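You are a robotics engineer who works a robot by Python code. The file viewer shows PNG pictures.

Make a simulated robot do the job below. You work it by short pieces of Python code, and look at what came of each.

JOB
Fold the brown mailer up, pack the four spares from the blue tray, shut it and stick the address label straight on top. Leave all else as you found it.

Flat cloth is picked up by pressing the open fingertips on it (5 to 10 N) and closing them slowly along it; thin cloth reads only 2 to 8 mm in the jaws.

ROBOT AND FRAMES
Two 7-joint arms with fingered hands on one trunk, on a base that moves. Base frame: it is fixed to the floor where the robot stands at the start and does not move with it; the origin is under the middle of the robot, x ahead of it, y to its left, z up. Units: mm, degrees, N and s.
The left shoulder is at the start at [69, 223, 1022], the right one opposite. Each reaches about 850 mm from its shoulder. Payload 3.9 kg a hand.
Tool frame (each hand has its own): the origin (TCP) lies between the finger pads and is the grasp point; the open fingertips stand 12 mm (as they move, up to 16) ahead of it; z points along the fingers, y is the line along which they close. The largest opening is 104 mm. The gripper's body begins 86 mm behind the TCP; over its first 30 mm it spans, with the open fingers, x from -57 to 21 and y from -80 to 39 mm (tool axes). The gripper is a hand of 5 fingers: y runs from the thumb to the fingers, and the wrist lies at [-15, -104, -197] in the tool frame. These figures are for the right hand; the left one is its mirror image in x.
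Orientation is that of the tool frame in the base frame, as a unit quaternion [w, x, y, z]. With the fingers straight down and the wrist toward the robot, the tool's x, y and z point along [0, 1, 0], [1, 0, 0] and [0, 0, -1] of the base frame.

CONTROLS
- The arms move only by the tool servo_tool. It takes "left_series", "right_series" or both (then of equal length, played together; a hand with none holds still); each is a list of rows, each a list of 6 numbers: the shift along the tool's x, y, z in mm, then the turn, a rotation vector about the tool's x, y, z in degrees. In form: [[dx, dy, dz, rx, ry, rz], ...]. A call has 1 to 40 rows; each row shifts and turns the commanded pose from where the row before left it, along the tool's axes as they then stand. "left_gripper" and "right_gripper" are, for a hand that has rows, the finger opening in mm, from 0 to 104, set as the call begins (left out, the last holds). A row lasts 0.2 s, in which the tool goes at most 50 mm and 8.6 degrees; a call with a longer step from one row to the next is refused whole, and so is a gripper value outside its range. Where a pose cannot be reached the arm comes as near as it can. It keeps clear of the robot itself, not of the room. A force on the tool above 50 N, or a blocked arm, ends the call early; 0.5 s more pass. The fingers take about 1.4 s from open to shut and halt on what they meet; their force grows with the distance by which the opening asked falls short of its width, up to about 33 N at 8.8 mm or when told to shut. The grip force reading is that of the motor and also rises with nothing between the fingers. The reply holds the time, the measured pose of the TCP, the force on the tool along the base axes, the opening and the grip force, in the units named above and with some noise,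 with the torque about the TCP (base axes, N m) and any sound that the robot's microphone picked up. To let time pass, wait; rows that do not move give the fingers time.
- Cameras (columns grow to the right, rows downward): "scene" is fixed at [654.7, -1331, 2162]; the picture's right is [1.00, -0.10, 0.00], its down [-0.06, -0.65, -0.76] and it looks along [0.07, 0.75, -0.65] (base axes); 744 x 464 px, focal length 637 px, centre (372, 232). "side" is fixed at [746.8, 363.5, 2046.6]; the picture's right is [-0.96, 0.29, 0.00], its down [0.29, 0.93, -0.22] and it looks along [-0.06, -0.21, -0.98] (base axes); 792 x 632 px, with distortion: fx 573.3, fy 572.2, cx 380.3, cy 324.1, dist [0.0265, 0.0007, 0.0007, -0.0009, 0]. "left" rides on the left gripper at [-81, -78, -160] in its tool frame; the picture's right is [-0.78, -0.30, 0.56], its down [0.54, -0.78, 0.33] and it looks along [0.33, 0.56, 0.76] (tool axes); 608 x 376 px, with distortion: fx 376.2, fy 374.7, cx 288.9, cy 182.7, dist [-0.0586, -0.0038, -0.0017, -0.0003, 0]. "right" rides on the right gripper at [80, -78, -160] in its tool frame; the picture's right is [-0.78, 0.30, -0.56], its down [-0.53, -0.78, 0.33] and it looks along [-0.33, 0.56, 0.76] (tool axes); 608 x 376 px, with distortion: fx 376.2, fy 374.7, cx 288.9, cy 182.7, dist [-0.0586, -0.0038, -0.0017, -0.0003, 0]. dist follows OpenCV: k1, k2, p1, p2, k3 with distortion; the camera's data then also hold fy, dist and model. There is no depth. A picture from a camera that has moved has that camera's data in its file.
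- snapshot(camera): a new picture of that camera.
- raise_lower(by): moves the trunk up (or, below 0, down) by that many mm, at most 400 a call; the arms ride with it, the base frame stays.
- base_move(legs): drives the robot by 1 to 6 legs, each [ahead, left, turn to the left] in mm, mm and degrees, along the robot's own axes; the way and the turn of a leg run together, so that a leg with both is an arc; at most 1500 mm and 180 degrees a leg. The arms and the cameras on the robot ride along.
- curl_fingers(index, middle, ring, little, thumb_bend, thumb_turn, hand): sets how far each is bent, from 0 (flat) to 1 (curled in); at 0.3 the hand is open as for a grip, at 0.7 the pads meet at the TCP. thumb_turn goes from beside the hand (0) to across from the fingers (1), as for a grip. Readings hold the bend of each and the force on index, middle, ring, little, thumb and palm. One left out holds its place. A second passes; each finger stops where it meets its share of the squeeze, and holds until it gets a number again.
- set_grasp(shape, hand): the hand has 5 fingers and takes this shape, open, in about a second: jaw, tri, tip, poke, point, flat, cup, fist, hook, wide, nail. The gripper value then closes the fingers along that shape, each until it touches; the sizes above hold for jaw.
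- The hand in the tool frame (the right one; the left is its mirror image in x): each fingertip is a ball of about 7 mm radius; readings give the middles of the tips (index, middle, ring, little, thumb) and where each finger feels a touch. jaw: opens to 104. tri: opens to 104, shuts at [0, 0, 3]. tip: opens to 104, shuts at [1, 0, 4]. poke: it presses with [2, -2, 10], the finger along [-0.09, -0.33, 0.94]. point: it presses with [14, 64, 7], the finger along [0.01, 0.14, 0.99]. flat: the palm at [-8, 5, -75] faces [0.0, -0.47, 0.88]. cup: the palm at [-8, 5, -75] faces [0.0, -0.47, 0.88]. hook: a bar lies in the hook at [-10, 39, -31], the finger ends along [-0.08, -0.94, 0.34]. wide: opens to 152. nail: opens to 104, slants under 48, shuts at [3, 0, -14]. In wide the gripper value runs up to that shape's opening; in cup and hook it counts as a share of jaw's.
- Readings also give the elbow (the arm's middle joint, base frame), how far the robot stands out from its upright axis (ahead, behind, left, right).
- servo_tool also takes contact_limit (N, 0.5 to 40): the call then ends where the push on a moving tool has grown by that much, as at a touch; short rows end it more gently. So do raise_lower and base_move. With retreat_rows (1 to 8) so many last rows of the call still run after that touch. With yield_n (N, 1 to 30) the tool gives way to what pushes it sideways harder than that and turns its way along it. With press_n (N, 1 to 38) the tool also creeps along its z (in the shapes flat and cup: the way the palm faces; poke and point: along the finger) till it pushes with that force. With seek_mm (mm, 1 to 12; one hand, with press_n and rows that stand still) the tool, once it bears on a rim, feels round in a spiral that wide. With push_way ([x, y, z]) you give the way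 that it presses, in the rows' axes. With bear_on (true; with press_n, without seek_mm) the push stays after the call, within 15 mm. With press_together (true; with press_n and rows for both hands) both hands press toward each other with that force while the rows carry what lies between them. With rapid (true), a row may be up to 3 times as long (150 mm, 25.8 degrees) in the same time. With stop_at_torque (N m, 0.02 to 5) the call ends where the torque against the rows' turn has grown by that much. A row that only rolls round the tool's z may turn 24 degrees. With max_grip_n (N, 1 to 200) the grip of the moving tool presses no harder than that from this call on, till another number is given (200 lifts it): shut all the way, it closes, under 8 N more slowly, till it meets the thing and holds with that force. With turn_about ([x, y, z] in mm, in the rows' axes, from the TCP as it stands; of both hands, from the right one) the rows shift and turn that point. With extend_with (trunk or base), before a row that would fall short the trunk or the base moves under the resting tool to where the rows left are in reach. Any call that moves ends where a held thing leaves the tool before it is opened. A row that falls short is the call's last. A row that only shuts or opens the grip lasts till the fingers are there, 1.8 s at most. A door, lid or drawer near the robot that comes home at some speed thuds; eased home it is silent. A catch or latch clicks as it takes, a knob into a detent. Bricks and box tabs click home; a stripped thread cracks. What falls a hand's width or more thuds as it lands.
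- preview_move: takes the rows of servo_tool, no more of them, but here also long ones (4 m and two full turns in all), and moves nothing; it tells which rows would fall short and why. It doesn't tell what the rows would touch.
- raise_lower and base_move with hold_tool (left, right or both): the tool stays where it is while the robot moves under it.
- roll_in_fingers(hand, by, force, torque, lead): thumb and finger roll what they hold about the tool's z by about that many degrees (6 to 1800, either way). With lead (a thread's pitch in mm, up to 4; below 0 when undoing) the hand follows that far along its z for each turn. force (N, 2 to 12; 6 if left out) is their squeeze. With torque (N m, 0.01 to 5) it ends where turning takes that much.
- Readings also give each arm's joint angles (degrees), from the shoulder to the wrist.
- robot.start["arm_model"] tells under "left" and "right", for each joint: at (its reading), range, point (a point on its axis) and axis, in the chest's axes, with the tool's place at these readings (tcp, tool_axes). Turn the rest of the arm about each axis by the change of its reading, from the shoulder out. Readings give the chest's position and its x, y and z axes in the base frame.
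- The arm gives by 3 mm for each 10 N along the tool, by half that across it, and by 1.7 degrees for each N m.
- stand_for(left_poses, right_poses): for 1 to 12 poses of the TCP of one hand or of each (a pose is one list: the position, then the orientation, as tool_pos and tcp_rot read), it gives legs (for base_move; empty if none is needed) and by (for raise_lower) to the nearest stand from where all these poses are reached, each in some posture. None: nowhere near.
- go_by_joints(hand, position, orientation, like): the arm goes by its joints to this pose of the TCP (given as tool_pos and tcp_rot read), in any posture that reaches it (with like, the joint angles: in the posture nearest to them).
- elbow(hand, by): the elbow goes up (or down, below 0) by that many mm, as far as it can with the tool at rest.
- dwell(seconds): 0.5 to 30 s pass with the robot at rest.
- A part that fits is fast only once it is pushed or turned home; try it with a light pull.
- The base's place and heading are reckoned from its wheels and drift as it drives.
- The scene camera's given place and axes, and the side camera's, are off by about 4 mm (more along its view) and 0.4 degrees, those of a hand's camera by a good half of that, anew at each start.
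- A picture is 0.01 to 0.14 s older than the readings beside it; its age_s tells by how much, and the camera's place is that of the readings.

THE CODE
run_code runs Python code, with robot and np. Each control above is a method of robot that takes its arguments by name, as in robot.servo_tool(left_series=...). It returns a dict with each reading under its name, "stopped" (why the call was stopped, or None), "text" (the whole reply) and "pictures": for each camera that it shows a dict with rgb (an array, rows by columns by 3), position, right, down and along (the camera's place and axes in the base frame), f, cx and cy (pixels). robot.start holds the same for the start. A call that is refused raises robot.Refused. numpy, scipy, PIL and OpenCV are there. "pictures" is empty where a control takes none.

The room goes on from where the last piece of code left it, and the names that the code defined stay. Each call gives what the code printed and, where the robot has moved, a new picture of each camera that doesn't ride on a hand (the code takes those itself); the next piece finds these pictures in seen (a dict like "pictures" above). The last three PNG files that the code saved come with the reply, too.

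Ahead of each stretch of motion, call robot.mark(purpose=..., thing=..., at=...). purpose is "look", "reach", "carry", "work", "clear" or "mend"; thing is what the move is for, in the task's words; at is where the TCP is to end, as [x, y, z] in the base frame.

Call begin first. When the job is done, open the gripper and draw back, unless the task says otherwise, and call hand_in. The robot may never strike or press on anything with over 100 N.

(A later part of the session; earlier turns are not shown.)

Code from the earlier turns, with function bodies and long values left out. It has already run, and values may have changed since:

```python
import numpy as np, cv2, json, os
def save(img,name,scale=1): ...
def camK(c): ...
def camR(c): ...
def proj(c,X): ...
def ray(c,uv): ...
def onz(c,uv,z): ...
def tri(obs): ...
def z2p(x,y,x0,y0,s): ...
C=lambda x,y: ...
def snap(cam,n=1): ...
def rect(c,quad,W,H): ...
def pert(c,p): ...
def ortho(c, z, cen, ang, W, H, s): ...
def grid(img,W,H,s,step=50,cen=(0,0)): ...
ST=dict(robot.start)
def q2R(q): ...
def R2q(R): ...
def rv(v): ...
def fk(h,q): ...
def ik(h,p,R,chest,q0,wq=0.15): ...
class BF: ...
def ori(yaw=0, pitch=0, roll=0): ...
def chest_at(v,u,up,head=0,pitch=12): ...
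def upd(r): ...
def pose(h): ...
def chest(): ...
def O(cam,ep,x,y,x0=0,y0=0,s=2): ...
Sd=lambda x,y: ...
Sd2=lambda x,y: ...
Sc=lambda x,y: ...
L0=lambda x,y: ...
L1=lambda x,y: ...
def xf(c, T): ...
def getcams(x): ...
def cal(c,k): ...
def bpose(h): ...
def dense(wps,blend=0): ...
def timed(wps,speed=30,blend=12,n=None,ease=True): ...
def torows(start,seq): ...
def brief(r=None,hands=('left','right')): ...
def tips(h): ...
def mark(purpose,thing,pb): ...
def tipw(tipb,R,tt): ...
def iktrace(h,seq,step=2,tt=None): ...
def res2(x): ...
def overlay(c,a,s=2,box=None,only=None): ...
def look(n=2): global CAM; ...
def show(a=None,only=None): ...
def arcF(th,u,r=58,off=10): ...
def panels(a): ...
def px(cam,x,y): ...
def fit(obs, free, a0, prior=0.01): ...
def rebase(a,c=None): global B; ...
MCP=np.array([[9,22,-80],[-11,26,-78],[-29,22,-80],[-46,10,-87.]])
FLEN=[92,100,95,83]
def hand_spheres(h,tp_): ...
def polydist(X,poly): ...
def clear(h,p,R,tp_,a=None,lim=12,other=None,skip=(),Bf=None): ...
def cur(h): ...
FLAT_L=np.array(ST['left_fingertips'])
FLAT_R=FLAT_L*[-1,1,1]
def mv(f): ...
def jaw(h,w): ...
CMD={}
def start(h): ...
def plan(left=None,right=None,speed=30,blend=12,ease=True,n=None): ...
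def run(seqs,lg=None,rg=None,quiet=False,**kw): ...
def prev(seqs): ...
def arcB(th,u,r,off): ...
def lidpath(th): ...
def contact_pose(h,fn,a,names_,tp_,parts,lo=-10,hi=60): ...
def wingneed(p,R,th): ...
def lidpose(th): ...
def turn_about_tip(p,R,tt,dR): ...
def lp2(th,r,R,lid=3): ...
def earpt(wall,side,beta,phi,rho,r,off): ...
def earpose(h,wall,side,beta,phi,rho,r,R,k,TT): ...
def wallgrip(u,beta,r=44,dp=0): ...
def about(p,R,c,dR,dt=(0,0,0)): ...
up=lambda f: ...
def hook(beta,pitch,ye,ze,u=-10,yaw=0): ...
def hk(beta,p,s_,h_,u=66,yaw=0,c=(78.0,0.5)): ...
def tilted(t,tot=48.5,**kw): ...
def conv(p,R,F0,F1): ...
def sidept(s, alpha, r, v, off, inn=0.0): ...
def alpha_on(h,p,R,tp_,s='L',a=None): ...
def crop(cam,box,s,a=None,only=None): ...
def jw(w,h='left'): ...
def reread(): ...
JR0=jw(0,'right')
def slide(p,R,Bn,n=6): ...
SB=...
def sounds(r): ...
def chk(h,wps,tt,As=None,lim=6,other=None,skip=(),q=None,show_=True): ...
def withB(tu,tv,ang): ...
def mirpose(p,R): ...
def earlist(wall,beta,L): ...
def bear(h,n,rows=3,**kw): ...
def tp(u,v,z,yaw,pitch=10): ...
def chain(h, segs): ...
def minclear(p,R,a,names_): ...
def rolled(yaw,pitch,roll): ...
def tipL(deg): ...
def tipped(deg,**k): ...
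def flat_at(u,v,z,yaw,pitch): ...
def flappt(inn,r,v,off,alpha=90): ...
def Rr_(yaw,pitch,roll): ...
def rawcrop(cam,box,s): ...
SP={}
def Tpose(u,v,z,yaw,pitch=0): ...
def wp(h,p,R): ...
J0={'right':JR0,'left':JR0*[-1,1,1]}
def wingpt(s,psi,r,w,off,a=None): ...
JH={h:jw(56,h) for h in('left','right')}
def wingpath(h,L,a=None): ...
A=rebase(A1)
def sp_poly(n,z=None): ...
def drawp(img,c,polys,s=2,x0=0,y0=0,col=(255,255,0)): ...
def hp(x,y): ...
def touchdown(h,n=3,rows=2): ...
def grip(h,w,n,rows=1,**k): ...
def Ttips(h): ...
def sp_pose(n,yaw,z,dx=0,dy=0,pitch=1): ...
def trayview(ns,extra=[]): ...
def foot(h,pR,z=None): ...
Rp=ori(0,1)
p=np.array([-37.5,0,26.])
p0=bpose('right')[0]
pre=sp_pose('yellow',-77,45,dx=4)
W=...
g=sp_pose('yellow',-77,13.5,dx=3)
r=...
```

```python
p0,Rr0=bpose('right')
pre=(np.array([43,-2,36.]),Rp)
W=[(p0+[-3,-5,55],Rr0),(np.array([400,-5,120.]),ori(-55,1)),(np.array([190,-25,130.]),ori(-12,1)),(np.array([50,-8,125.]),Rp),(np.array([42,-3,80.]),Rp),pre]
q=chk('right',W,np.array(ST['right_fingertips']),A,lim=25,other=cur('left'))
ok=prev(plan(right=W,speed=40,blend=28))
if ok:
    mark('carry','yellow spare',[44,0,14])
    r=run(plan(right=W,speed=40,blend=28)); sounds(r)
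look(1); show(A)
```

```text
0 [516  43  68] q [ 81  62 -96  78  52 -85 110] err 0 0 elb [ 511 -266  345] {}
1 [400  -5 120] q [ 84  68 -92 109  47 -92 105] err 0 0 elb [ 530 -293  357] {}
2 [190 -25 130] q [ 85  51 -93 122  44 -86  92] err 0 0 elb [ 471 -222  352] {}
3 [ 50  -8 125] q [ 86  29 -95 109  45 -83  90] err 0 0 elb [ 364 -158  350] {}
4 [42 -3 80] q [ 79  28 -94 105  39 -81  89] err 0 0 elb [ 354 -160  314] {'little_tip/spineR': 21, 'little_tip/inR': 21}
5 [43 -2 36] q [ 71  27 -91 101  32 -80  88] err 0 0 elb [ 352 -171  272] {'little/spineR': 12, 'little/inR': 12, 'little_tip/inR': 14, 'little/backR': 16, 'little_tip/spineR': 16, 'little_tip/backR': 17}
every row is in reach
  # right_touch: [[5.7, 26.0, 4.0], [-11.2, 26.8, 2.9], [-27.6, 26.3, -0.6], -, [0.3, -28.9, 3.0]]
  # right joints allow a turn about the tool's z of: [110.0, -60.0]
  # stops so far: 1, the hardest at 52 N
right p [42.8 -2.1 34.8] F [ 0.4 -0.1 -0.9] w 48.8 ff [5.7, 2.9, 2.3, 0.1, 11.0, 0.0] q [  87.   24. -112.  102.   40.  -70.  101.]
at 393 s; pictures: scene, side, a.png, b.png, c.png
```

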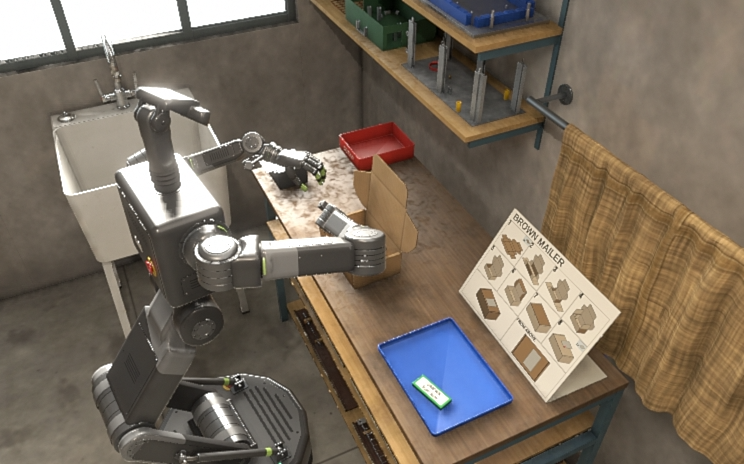

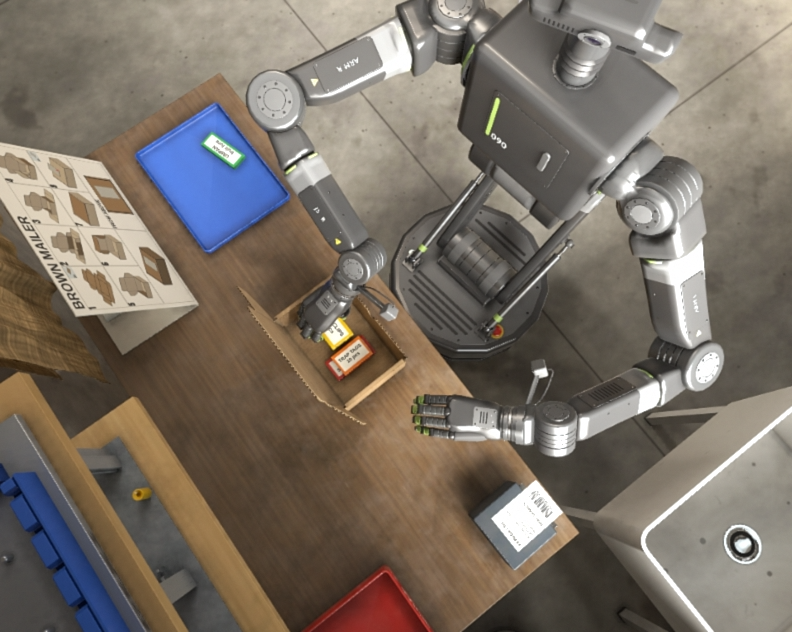

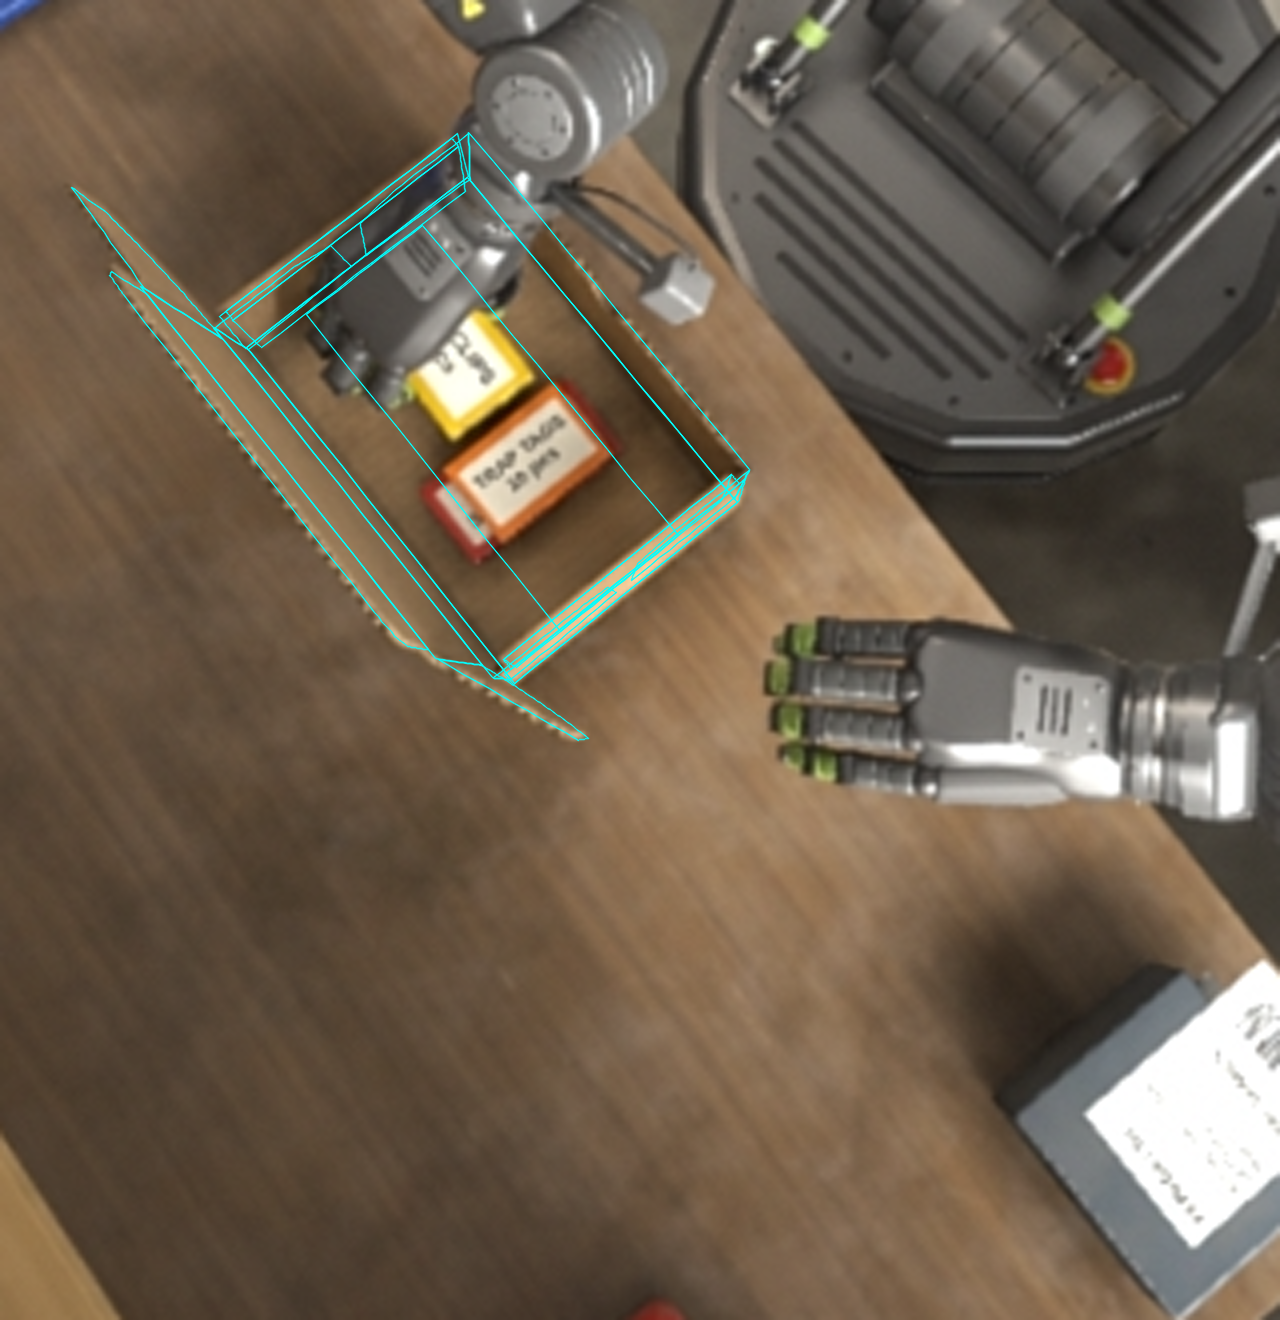

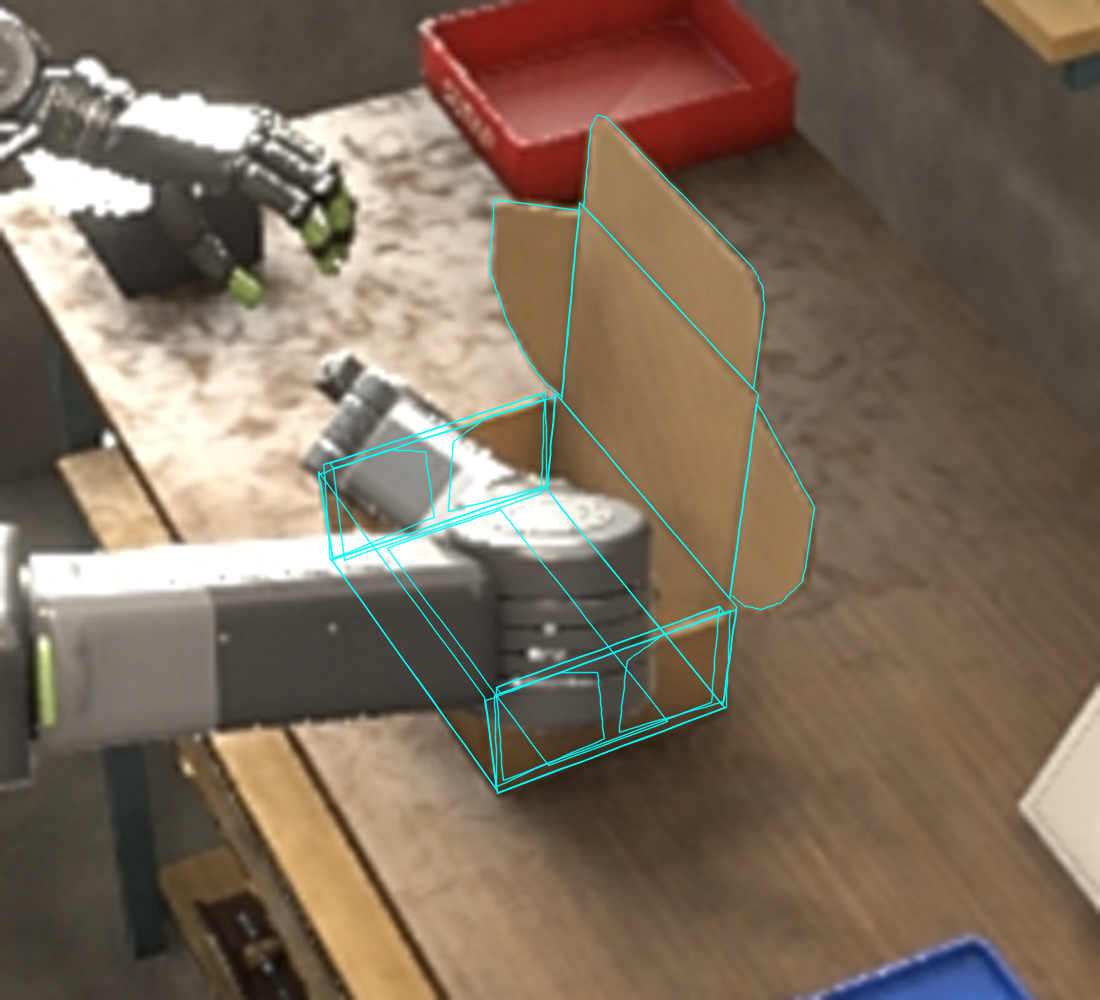

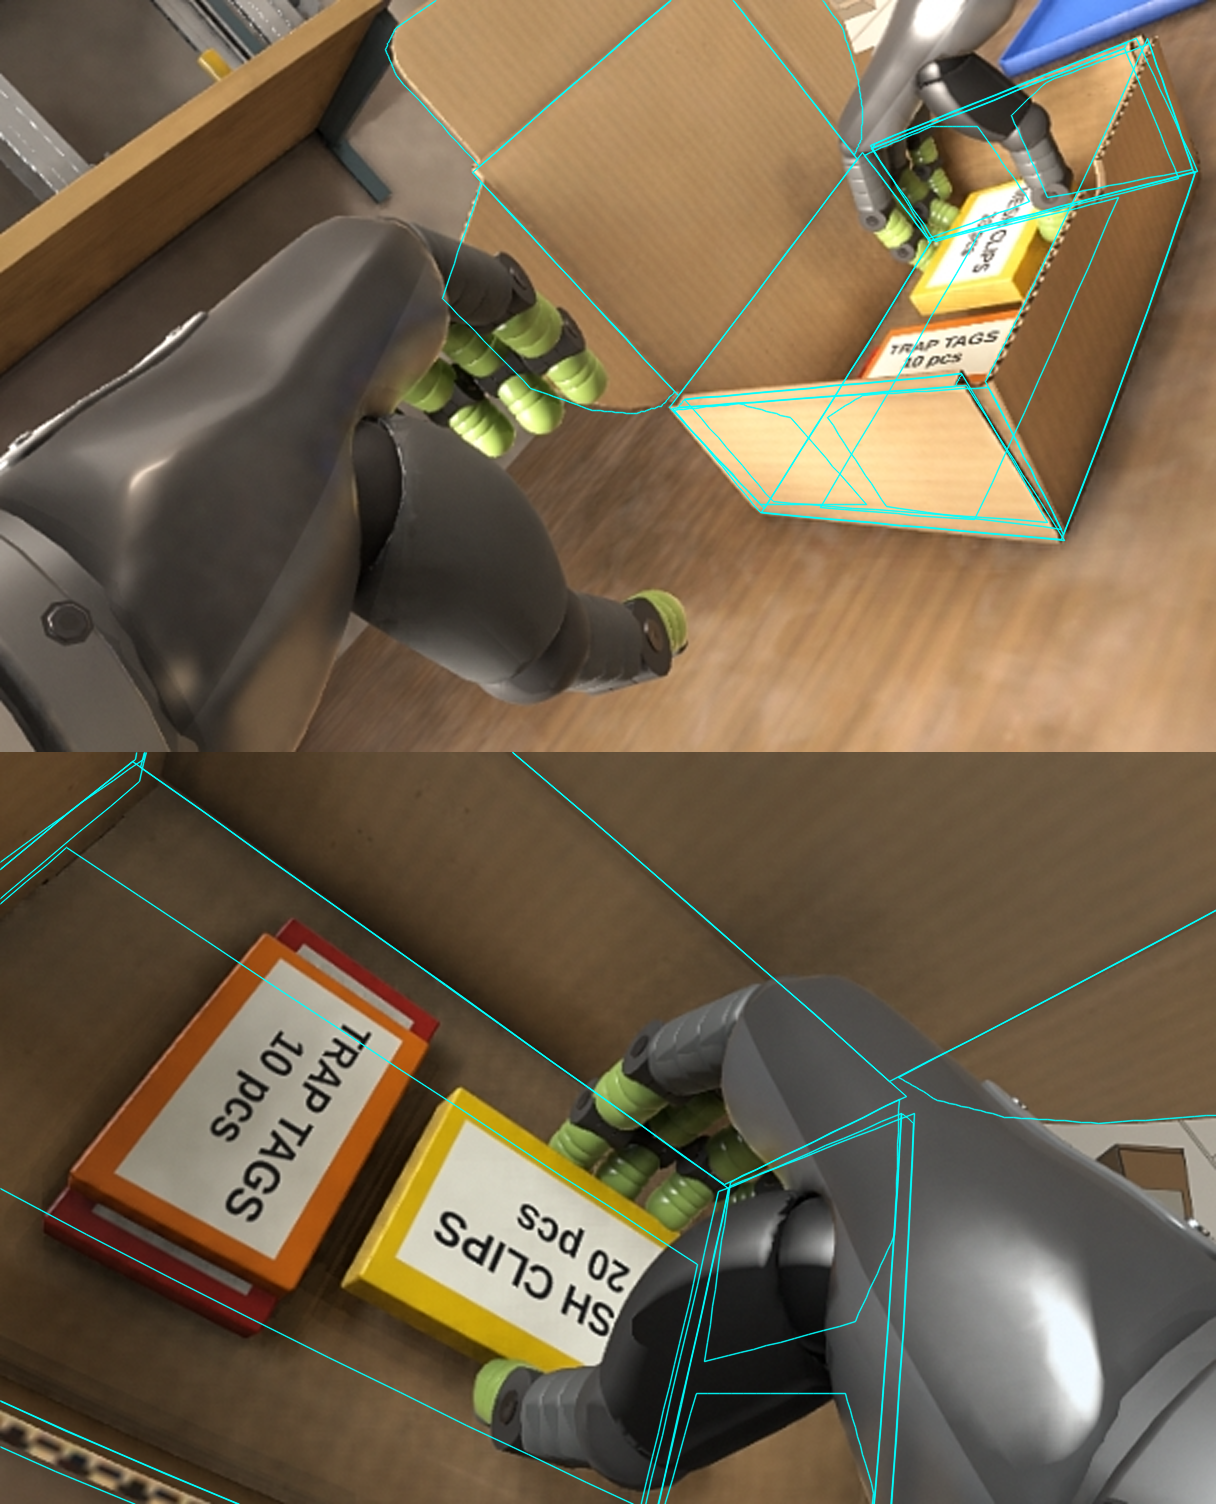

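```python
CMD.pop('right',None)
p=np.array([43,0,12.]); mark('carry','yellow spare',p)
r=run(plan(right=[(p,Rp)],n=4),contact_limit=2.5)
mark('clear','yellow spare',p)
r=grip('right',64,200); brief(r,['right']); sounds(r)
SP['green'][1]+=2
pre=sp_pose('green',16,46,dx=3); g=sp_pose('green',16,13,dx=3)
p0=bpose('right')[0]
W=[(p0+[-2,-2,60],Rp),(np.array([48,-12,125.]),Rp),(np.array([230,-50,130.]),ori(5,1)),(pre[0]+[-70,0,55],ori(12,1)),pre]
q=chk('right',W+[g],jw(64,'right'),A,lim=25,other=cur('left'))
ok=prev(plan(right=W+[g],speed=42,blend=28))
if ok and max(ST['right_finger forces'])<0.5:
    mark('reach','green spare',g[0])
    r=run(plan(right=W,speed=42,blend=28))
look(1); trayview(['green'],foot('right',g,12)); save(crop('side',SB,4,A),'a.png')
```

```text
right off aim by [-2.1  1.7 -0.7]
STOPPED: stopped in row 4 (right hand): the force on the tool changed by as much as was asked; the commanded pose now lies on the row's line, as far along as the tool got
  # right_touch: [[5.6, 27.5, 3.7], [-10.9, 25.5, 4.3], [-26.4, 26.2, 0.5], -, [0.5, -29.4, 3.6]]
  # right joints allow a turn about the tool's z of: [120.0, -60.0]
  # stops so far: 1, the hardest at 52 N
  # stopped in row 4 (right hand): the force on the tool changed by as much as was asked; the commanded pose now lies on the row's line, as far along as the tool got
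right p [40.9  1.7 11.3] F [-0.4 -0.3 -0.5] w 48.8 ff [6.6, 2.7, 1.8, 0.0, 11.7, 0.0] q [  85.   24. -114.  100.   38.  -68.  103.]
  # left_mean force: [0.0, 0.25, 0.24]
  # right_mean force: [0.18, 0.01, 0.05]
  # right joints allow a turn about the tool's z of: [120.0, -60.0]
  # stops so far: 1, the hardest at 52 N
right p [41.1  1.1 11.2] F [-0.3  0.8 -0.3] w 63.7 ff [0.0, 0.0, 0.0, 0.1, 0.1, 0.0] q [  85.   24. -114.  100.   38.  -68.  103.]
0 [39 -1 71] q [ 82  27 -98 104  40 -79  92] err 0 0 elb [ 348 -156  324] {'little_tip/spineR': 20, 'little_tip/inR': 20, 'middle/lid': 21, 'middle/back': 22, 'middle_tip/lid': 22, 'middle_tip/back': 23}
1 [ 48 -12 125] q [ 87  30 -96 110  46 -83  91] err 0 0 elb [ 362 -157  354] {}
2 [230 -50 130] q [ 78  67 -86 128  46 -71  69] err 0 0 elb [ 525 -291  345] {}
3 [462 -69 101] q [ 65  98 -82 110  79 -35  12] err 0 0 elb [ 576 -449  390] {}
4 [532 -69  46] q [ 55  95 -82  94 104 -24 -18] err 0 0 elb [ 575 -437  386] {'index_tip/tray': 22, 'middle_tip/tray': 22, 'thumb_tip/tray': 22}
5 [532 -69  13] q [ 45  92 -78  92 107 -19 -22] err 0 0 elb [ 574 -423  376] {'index_tip/tray': -8, 'middle_tip/tray': -8, 'thumb_tip/tray': -8, 'ring_tip/tray': -6, 'index_tip/table': 4, 'middle_tip/table': 4}
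every row is in reach
  # right joints allow a turn about the tool's z of: [0.0, -150.0]
  # stops so far: 1, the hardest at 52 N
right p [533.1 -70.5  45.3] F [-1.   0.3  1.1] w 63.9 ff [0.0, 0.0, 0.1, 0.0, 0.0, 0.0] q [  97.   97. -119.   95.   98.  -29.  -17.]
at 401 s; pictures: scene, side, c.png, a.png
```

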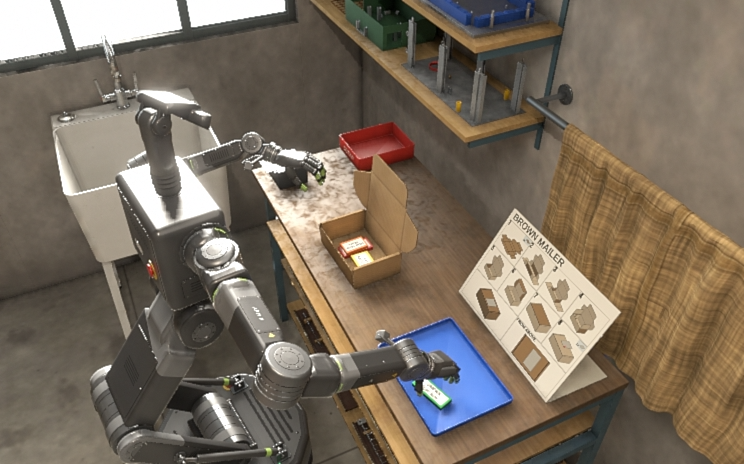

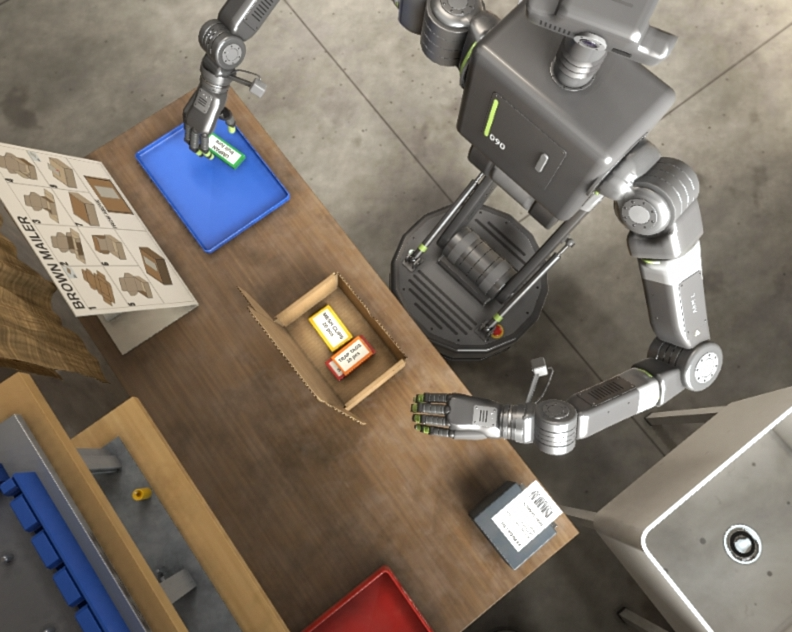

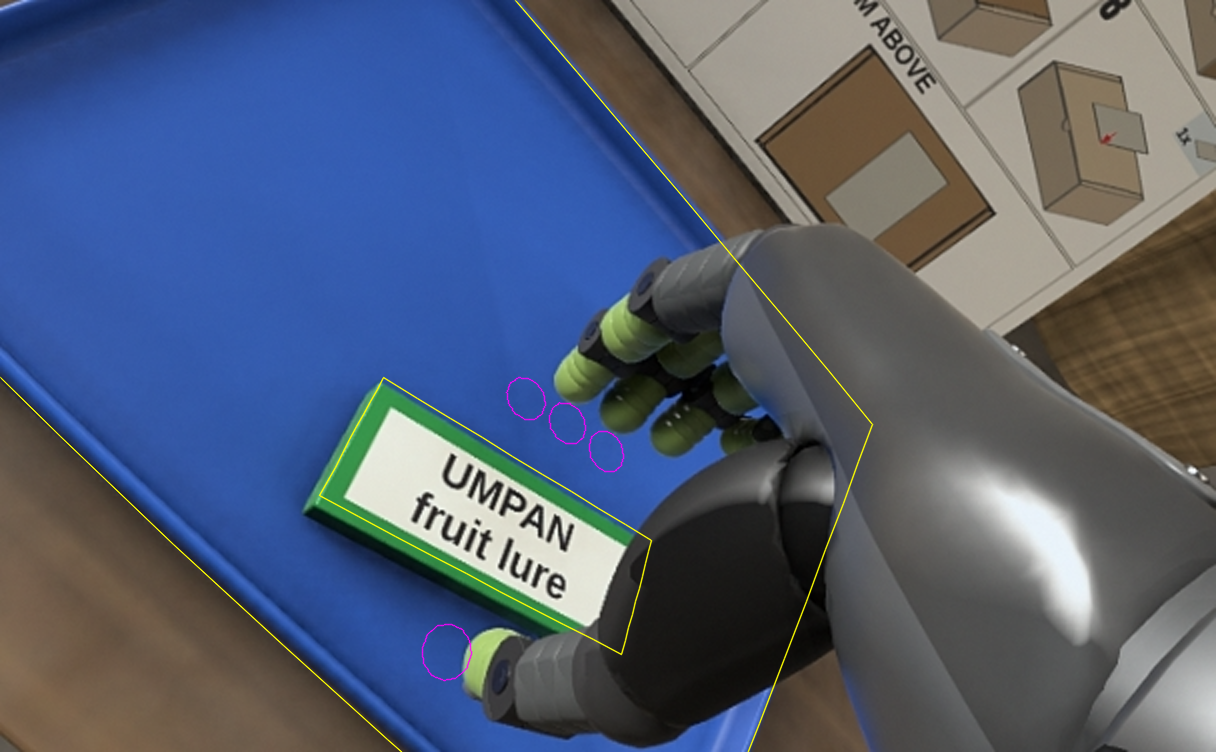

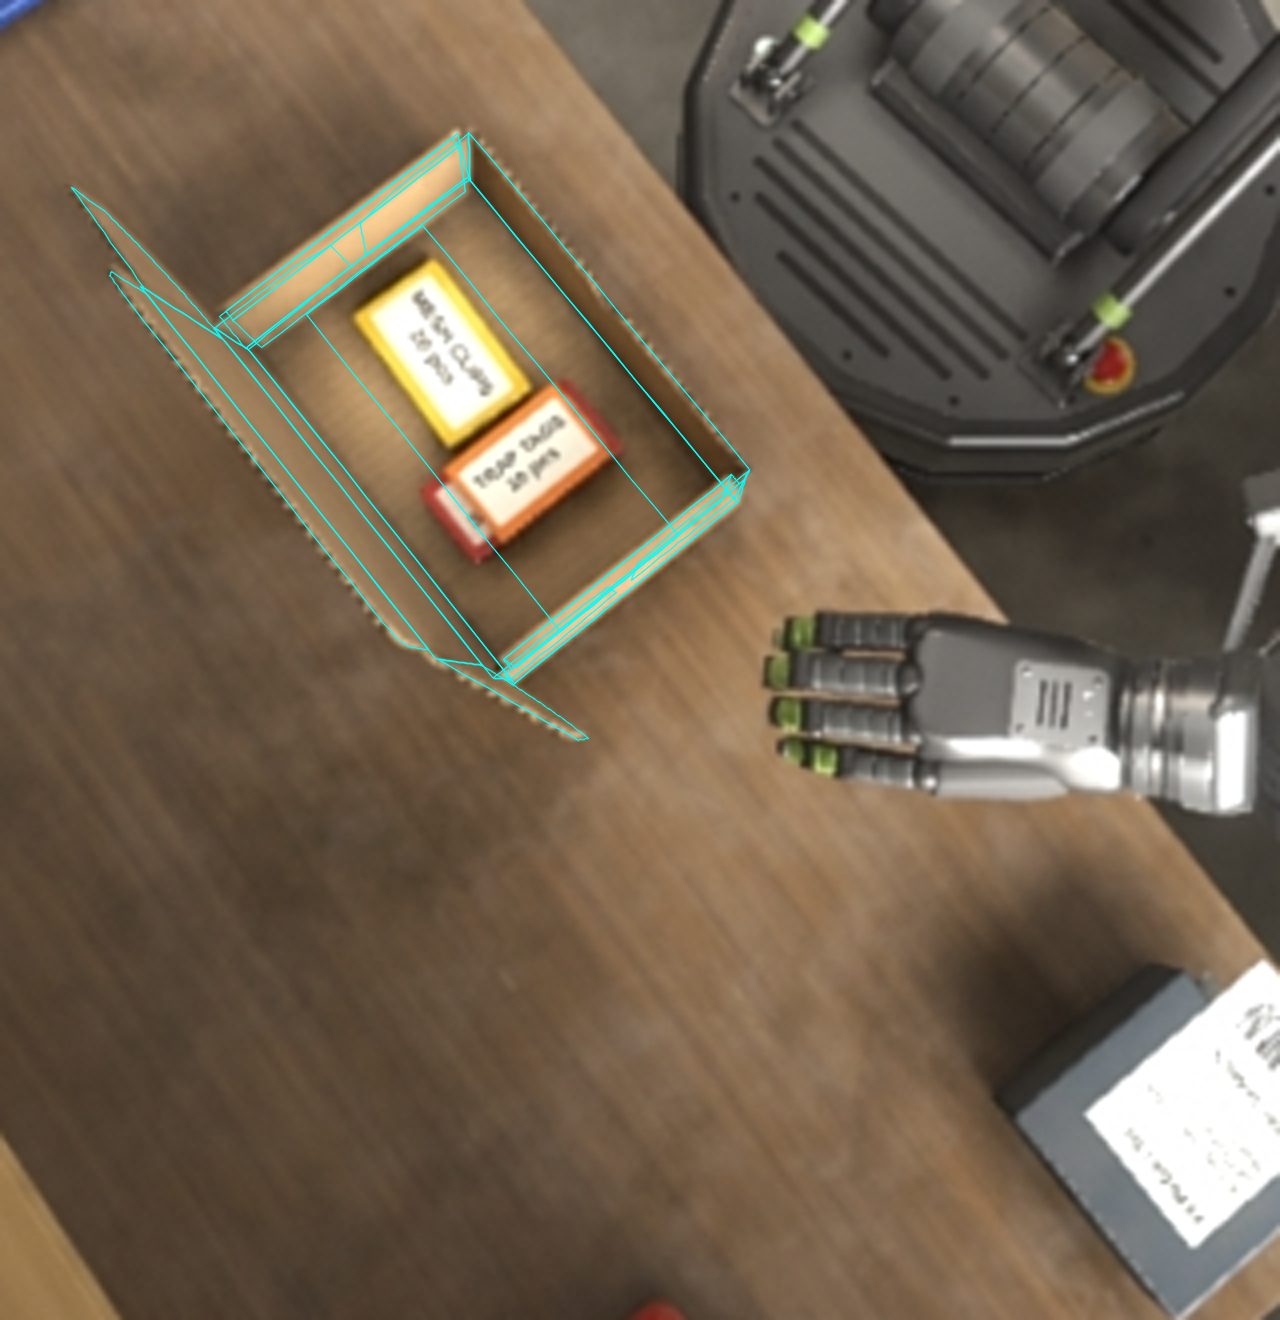

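```python
g=sp_pose('green',16,13,dx=3,dy=-2)
r=run(plan(right=[g],n=4),rg=54,quiet=True)
r=touchdown('right',2.5,3); brief(r,['right']); print(Ttips('right'))
if Ttips('right')[[0,1,4],2].max()<9.5:
    r=grip('right',0,12,rows=5); brief(r,['right']); print(Ttips('right'))
look(1); trayview(['green'])
print(FLAT_L,FLAT_R,JH,J0,JR0,MCP,FLEN,sep='\n')
```

```text
# left_mean force: [-0.31, -0.44, -0.02]
  # right_mean force: [0.19, -0.27, 2.16]
  # right_touch: [-, -, -, -, [3.6, -38.8, 12.1]]
  # right joints allow a turn about the tool's z of: [0.0, 0.0]
  # stops so far: 1, the hardest at 52 N
right p [533.3 -68.6  12.9] F [-0.5  0.   4.1] w 54.3 ff [0.1, 0.0, 0.0, 0.0, 4.0, 0.1] q [  93.   92. -124.   91.  105.  -21.  -22.]
[[1115.2  144.1    9.5]
 [1132.1  149.5    9. ]
 [1146.9  154.7   13.7]
 [1162.   160.3   26.5]
 [1140.6   79.1    9.4]]
  # left_mean force: [-0.05, 0.02, 0.05]
  # right_mean force: [-0.7, -0.43, 4.29]
  # right_touch: [[6.2, 16.2, 3.6], [-11.0, 15.1, 3.9], [-26.5, 13.6, 0.7], -, [1.1, -26.9, 4.4]]
  # right joints allow a turn about the tool's z of: [0.0, 0.0]
  # stops so far: 1, the hardest at 52 N
right p [534.7 -70.   12.7] F [ 0.7 -1.2  4.1] w 31.2 ff [6.7, 3.1, 1.4, 0.0, 14.9, 0.0] q [  93.   92. -124.   91.  105.  -21.  -22.]
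[[1120.4  129.8    9. ]
 [1137.   134.5    8.9]
 [1152.7  139.3   13.7]
 [1168.   138.6   24.3]
 [1140.5   83.1    8.9]]
[[-12.2  96.1 -25.4]
 [ 11.2 106.1 -19.6]
 [ 32.   96.5 -24.2]
 [ 55.8  74.2 -36.2]
 [-41.3  55.7 -47.1]]
[[ 12.2  96.1 -25.4]
 [-11.2 106.1 -19.6]
 [-32.   96.5 -24.2]
 [-55.8  74.2 -36.2]
 [ 41.3  55.7 -47.1]]
{'left': array([[ -6.2,  33.9,   4.5],
       [ 11.5,  37.8,   5.2],
       [ 26.8,  33.9,   0.3],
       [ 43.5,  35.4, -11.8],
       [ -0.1, -34.1,   2.8]]), 'right': array([[  6.2,  33.9,   4.5],
       [-11.5,  37.8,   5.2],
       [-26.8,  33.9,   0.3],
       [-43.5,  35.4, -11.8],
       [  0.1, -34.1,   2.8]])}
{'right': array([[  6.,   7.,   4.],
       [-11.,   7.,   4.],
       [-27.,   8.,   0.],
       [-42.,  10., -12.],
       [  0.,  -8.,   3.]]), 'left': array([[ -6.,   7.,   4.],
       [ 11.,   7.,   4.],
       [ 27.,   8.,   0.],
       [ 42.,  10., -12.],
       [ -0.,  -8.,   3.]])}
[[  6.   7.   4.]
 [-11.   7.   4.]
 [-27.   8.   0.]
 [-42.  10. -12.]
 [  0.  -8.   3.]]
[[  9.  22. -80.]
 [-11.  26. -78.]
 [-29.  22. -80.]
 [-46.  10. -87.]]
[92, 100, 95, 83]
at 405 s; pictures: scene, side, c.png
```

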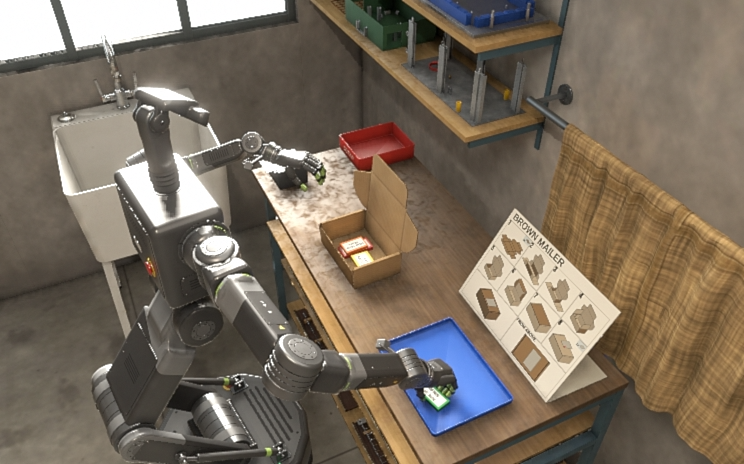

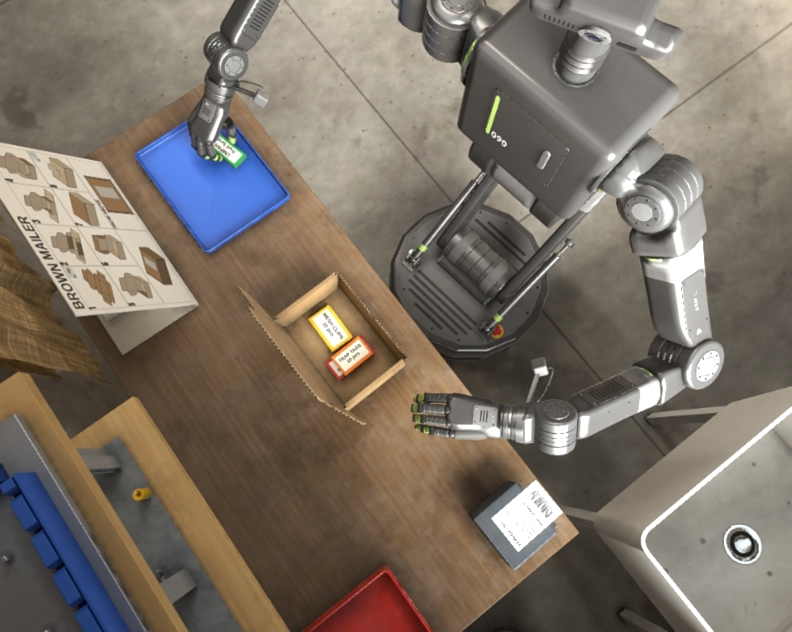

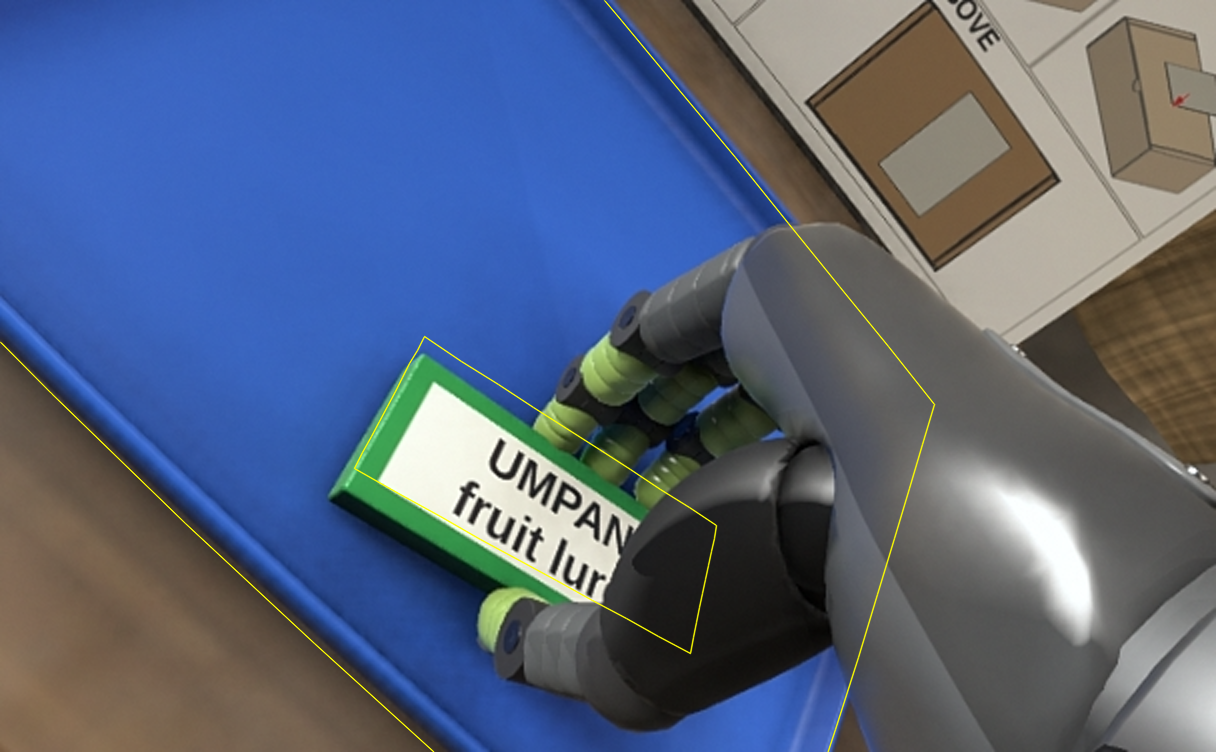

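```python
p0,Rr0=bpose('right')
pre=(np.array([42,3,52.]),Rp)
W=[(p0+[-2,0,55],Rr0),(np.array([420,-55,120.]),ori(9,1)),(np.array([190,-25,130.]),ori(2,1)),(np.array([50,-4,125.]),Rp),(np.array([42,1,85.]),Rp),pre]
q=chk('right',W,np.array(ST['right_fingertips']),A,lim=25,other=cur('left'))
ok=prev(plan(right=W,speed=40,blend=28))
if ok:
    mark('carry','green spare',[42,5,30])
    r=run(plan(right=W,speed=40,blend=28)); sounds(r)
look(1); show(A)
```

```text
0 [533 -70  68] q [ 73  96 -96  96 100 -29 -16] err 0 0 elb [ 577 -449  384] {}
1 [420 -55 120] q [ 68  93 -80 115  67 -43  29] err 0 0 elb [ 576 -428  382] {}
2 [190 -25 130] q [ 74  56 -81 122  43 -78  73] err 0 0 elb [ 488 -249  325] {}
3 [ 50  -4 125] q [ 82  30 -90 107  43 -85  86] err 0 0 elb [ 363 -163  334] {}
4 [42  1 85] q [ 78  28 -92 104  38 -82  87] err 0 0 elb [ 353 -164  311] {'little_tip/spineR': 24, 'little_tip/inR': 24}
5 [42  3 52] q [ 72  27 -90 101  33 -80  86] err 0 0 elb [ 351 -171  283] {'little_tip/spineR': 16, 'little/spineR': 16, 'little_tip/inR': 16, 'little/inR': 16, 'little/backR': 20, 'little_tip/backR': 21}
every row is in reach
right off aim by [-0.7 -2.5  0.6]
  # right_touch: [[6.2, 15.8, 4.1], [-10.8, 14.7, 4.0], [-26.9, 15.1, 1.8], -, [0.3, -24.1, 4.1]]
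  # right joints allow a turn about the tool's z of: [110.0, -50.0]
  # stops so far: 1, the hardest at 52 N
right p [41.3  0.5 52.6] F [-0.4 -0.1 -1.3] w 31.3 ff [7.3, 3.3, 1.8, 0.0, 12.5, 0.0] q [  86.   26. -108.  102.   40.  -72.   98.]
at 410 s; pictures: scene, side, a.png, b.png, c.png
```

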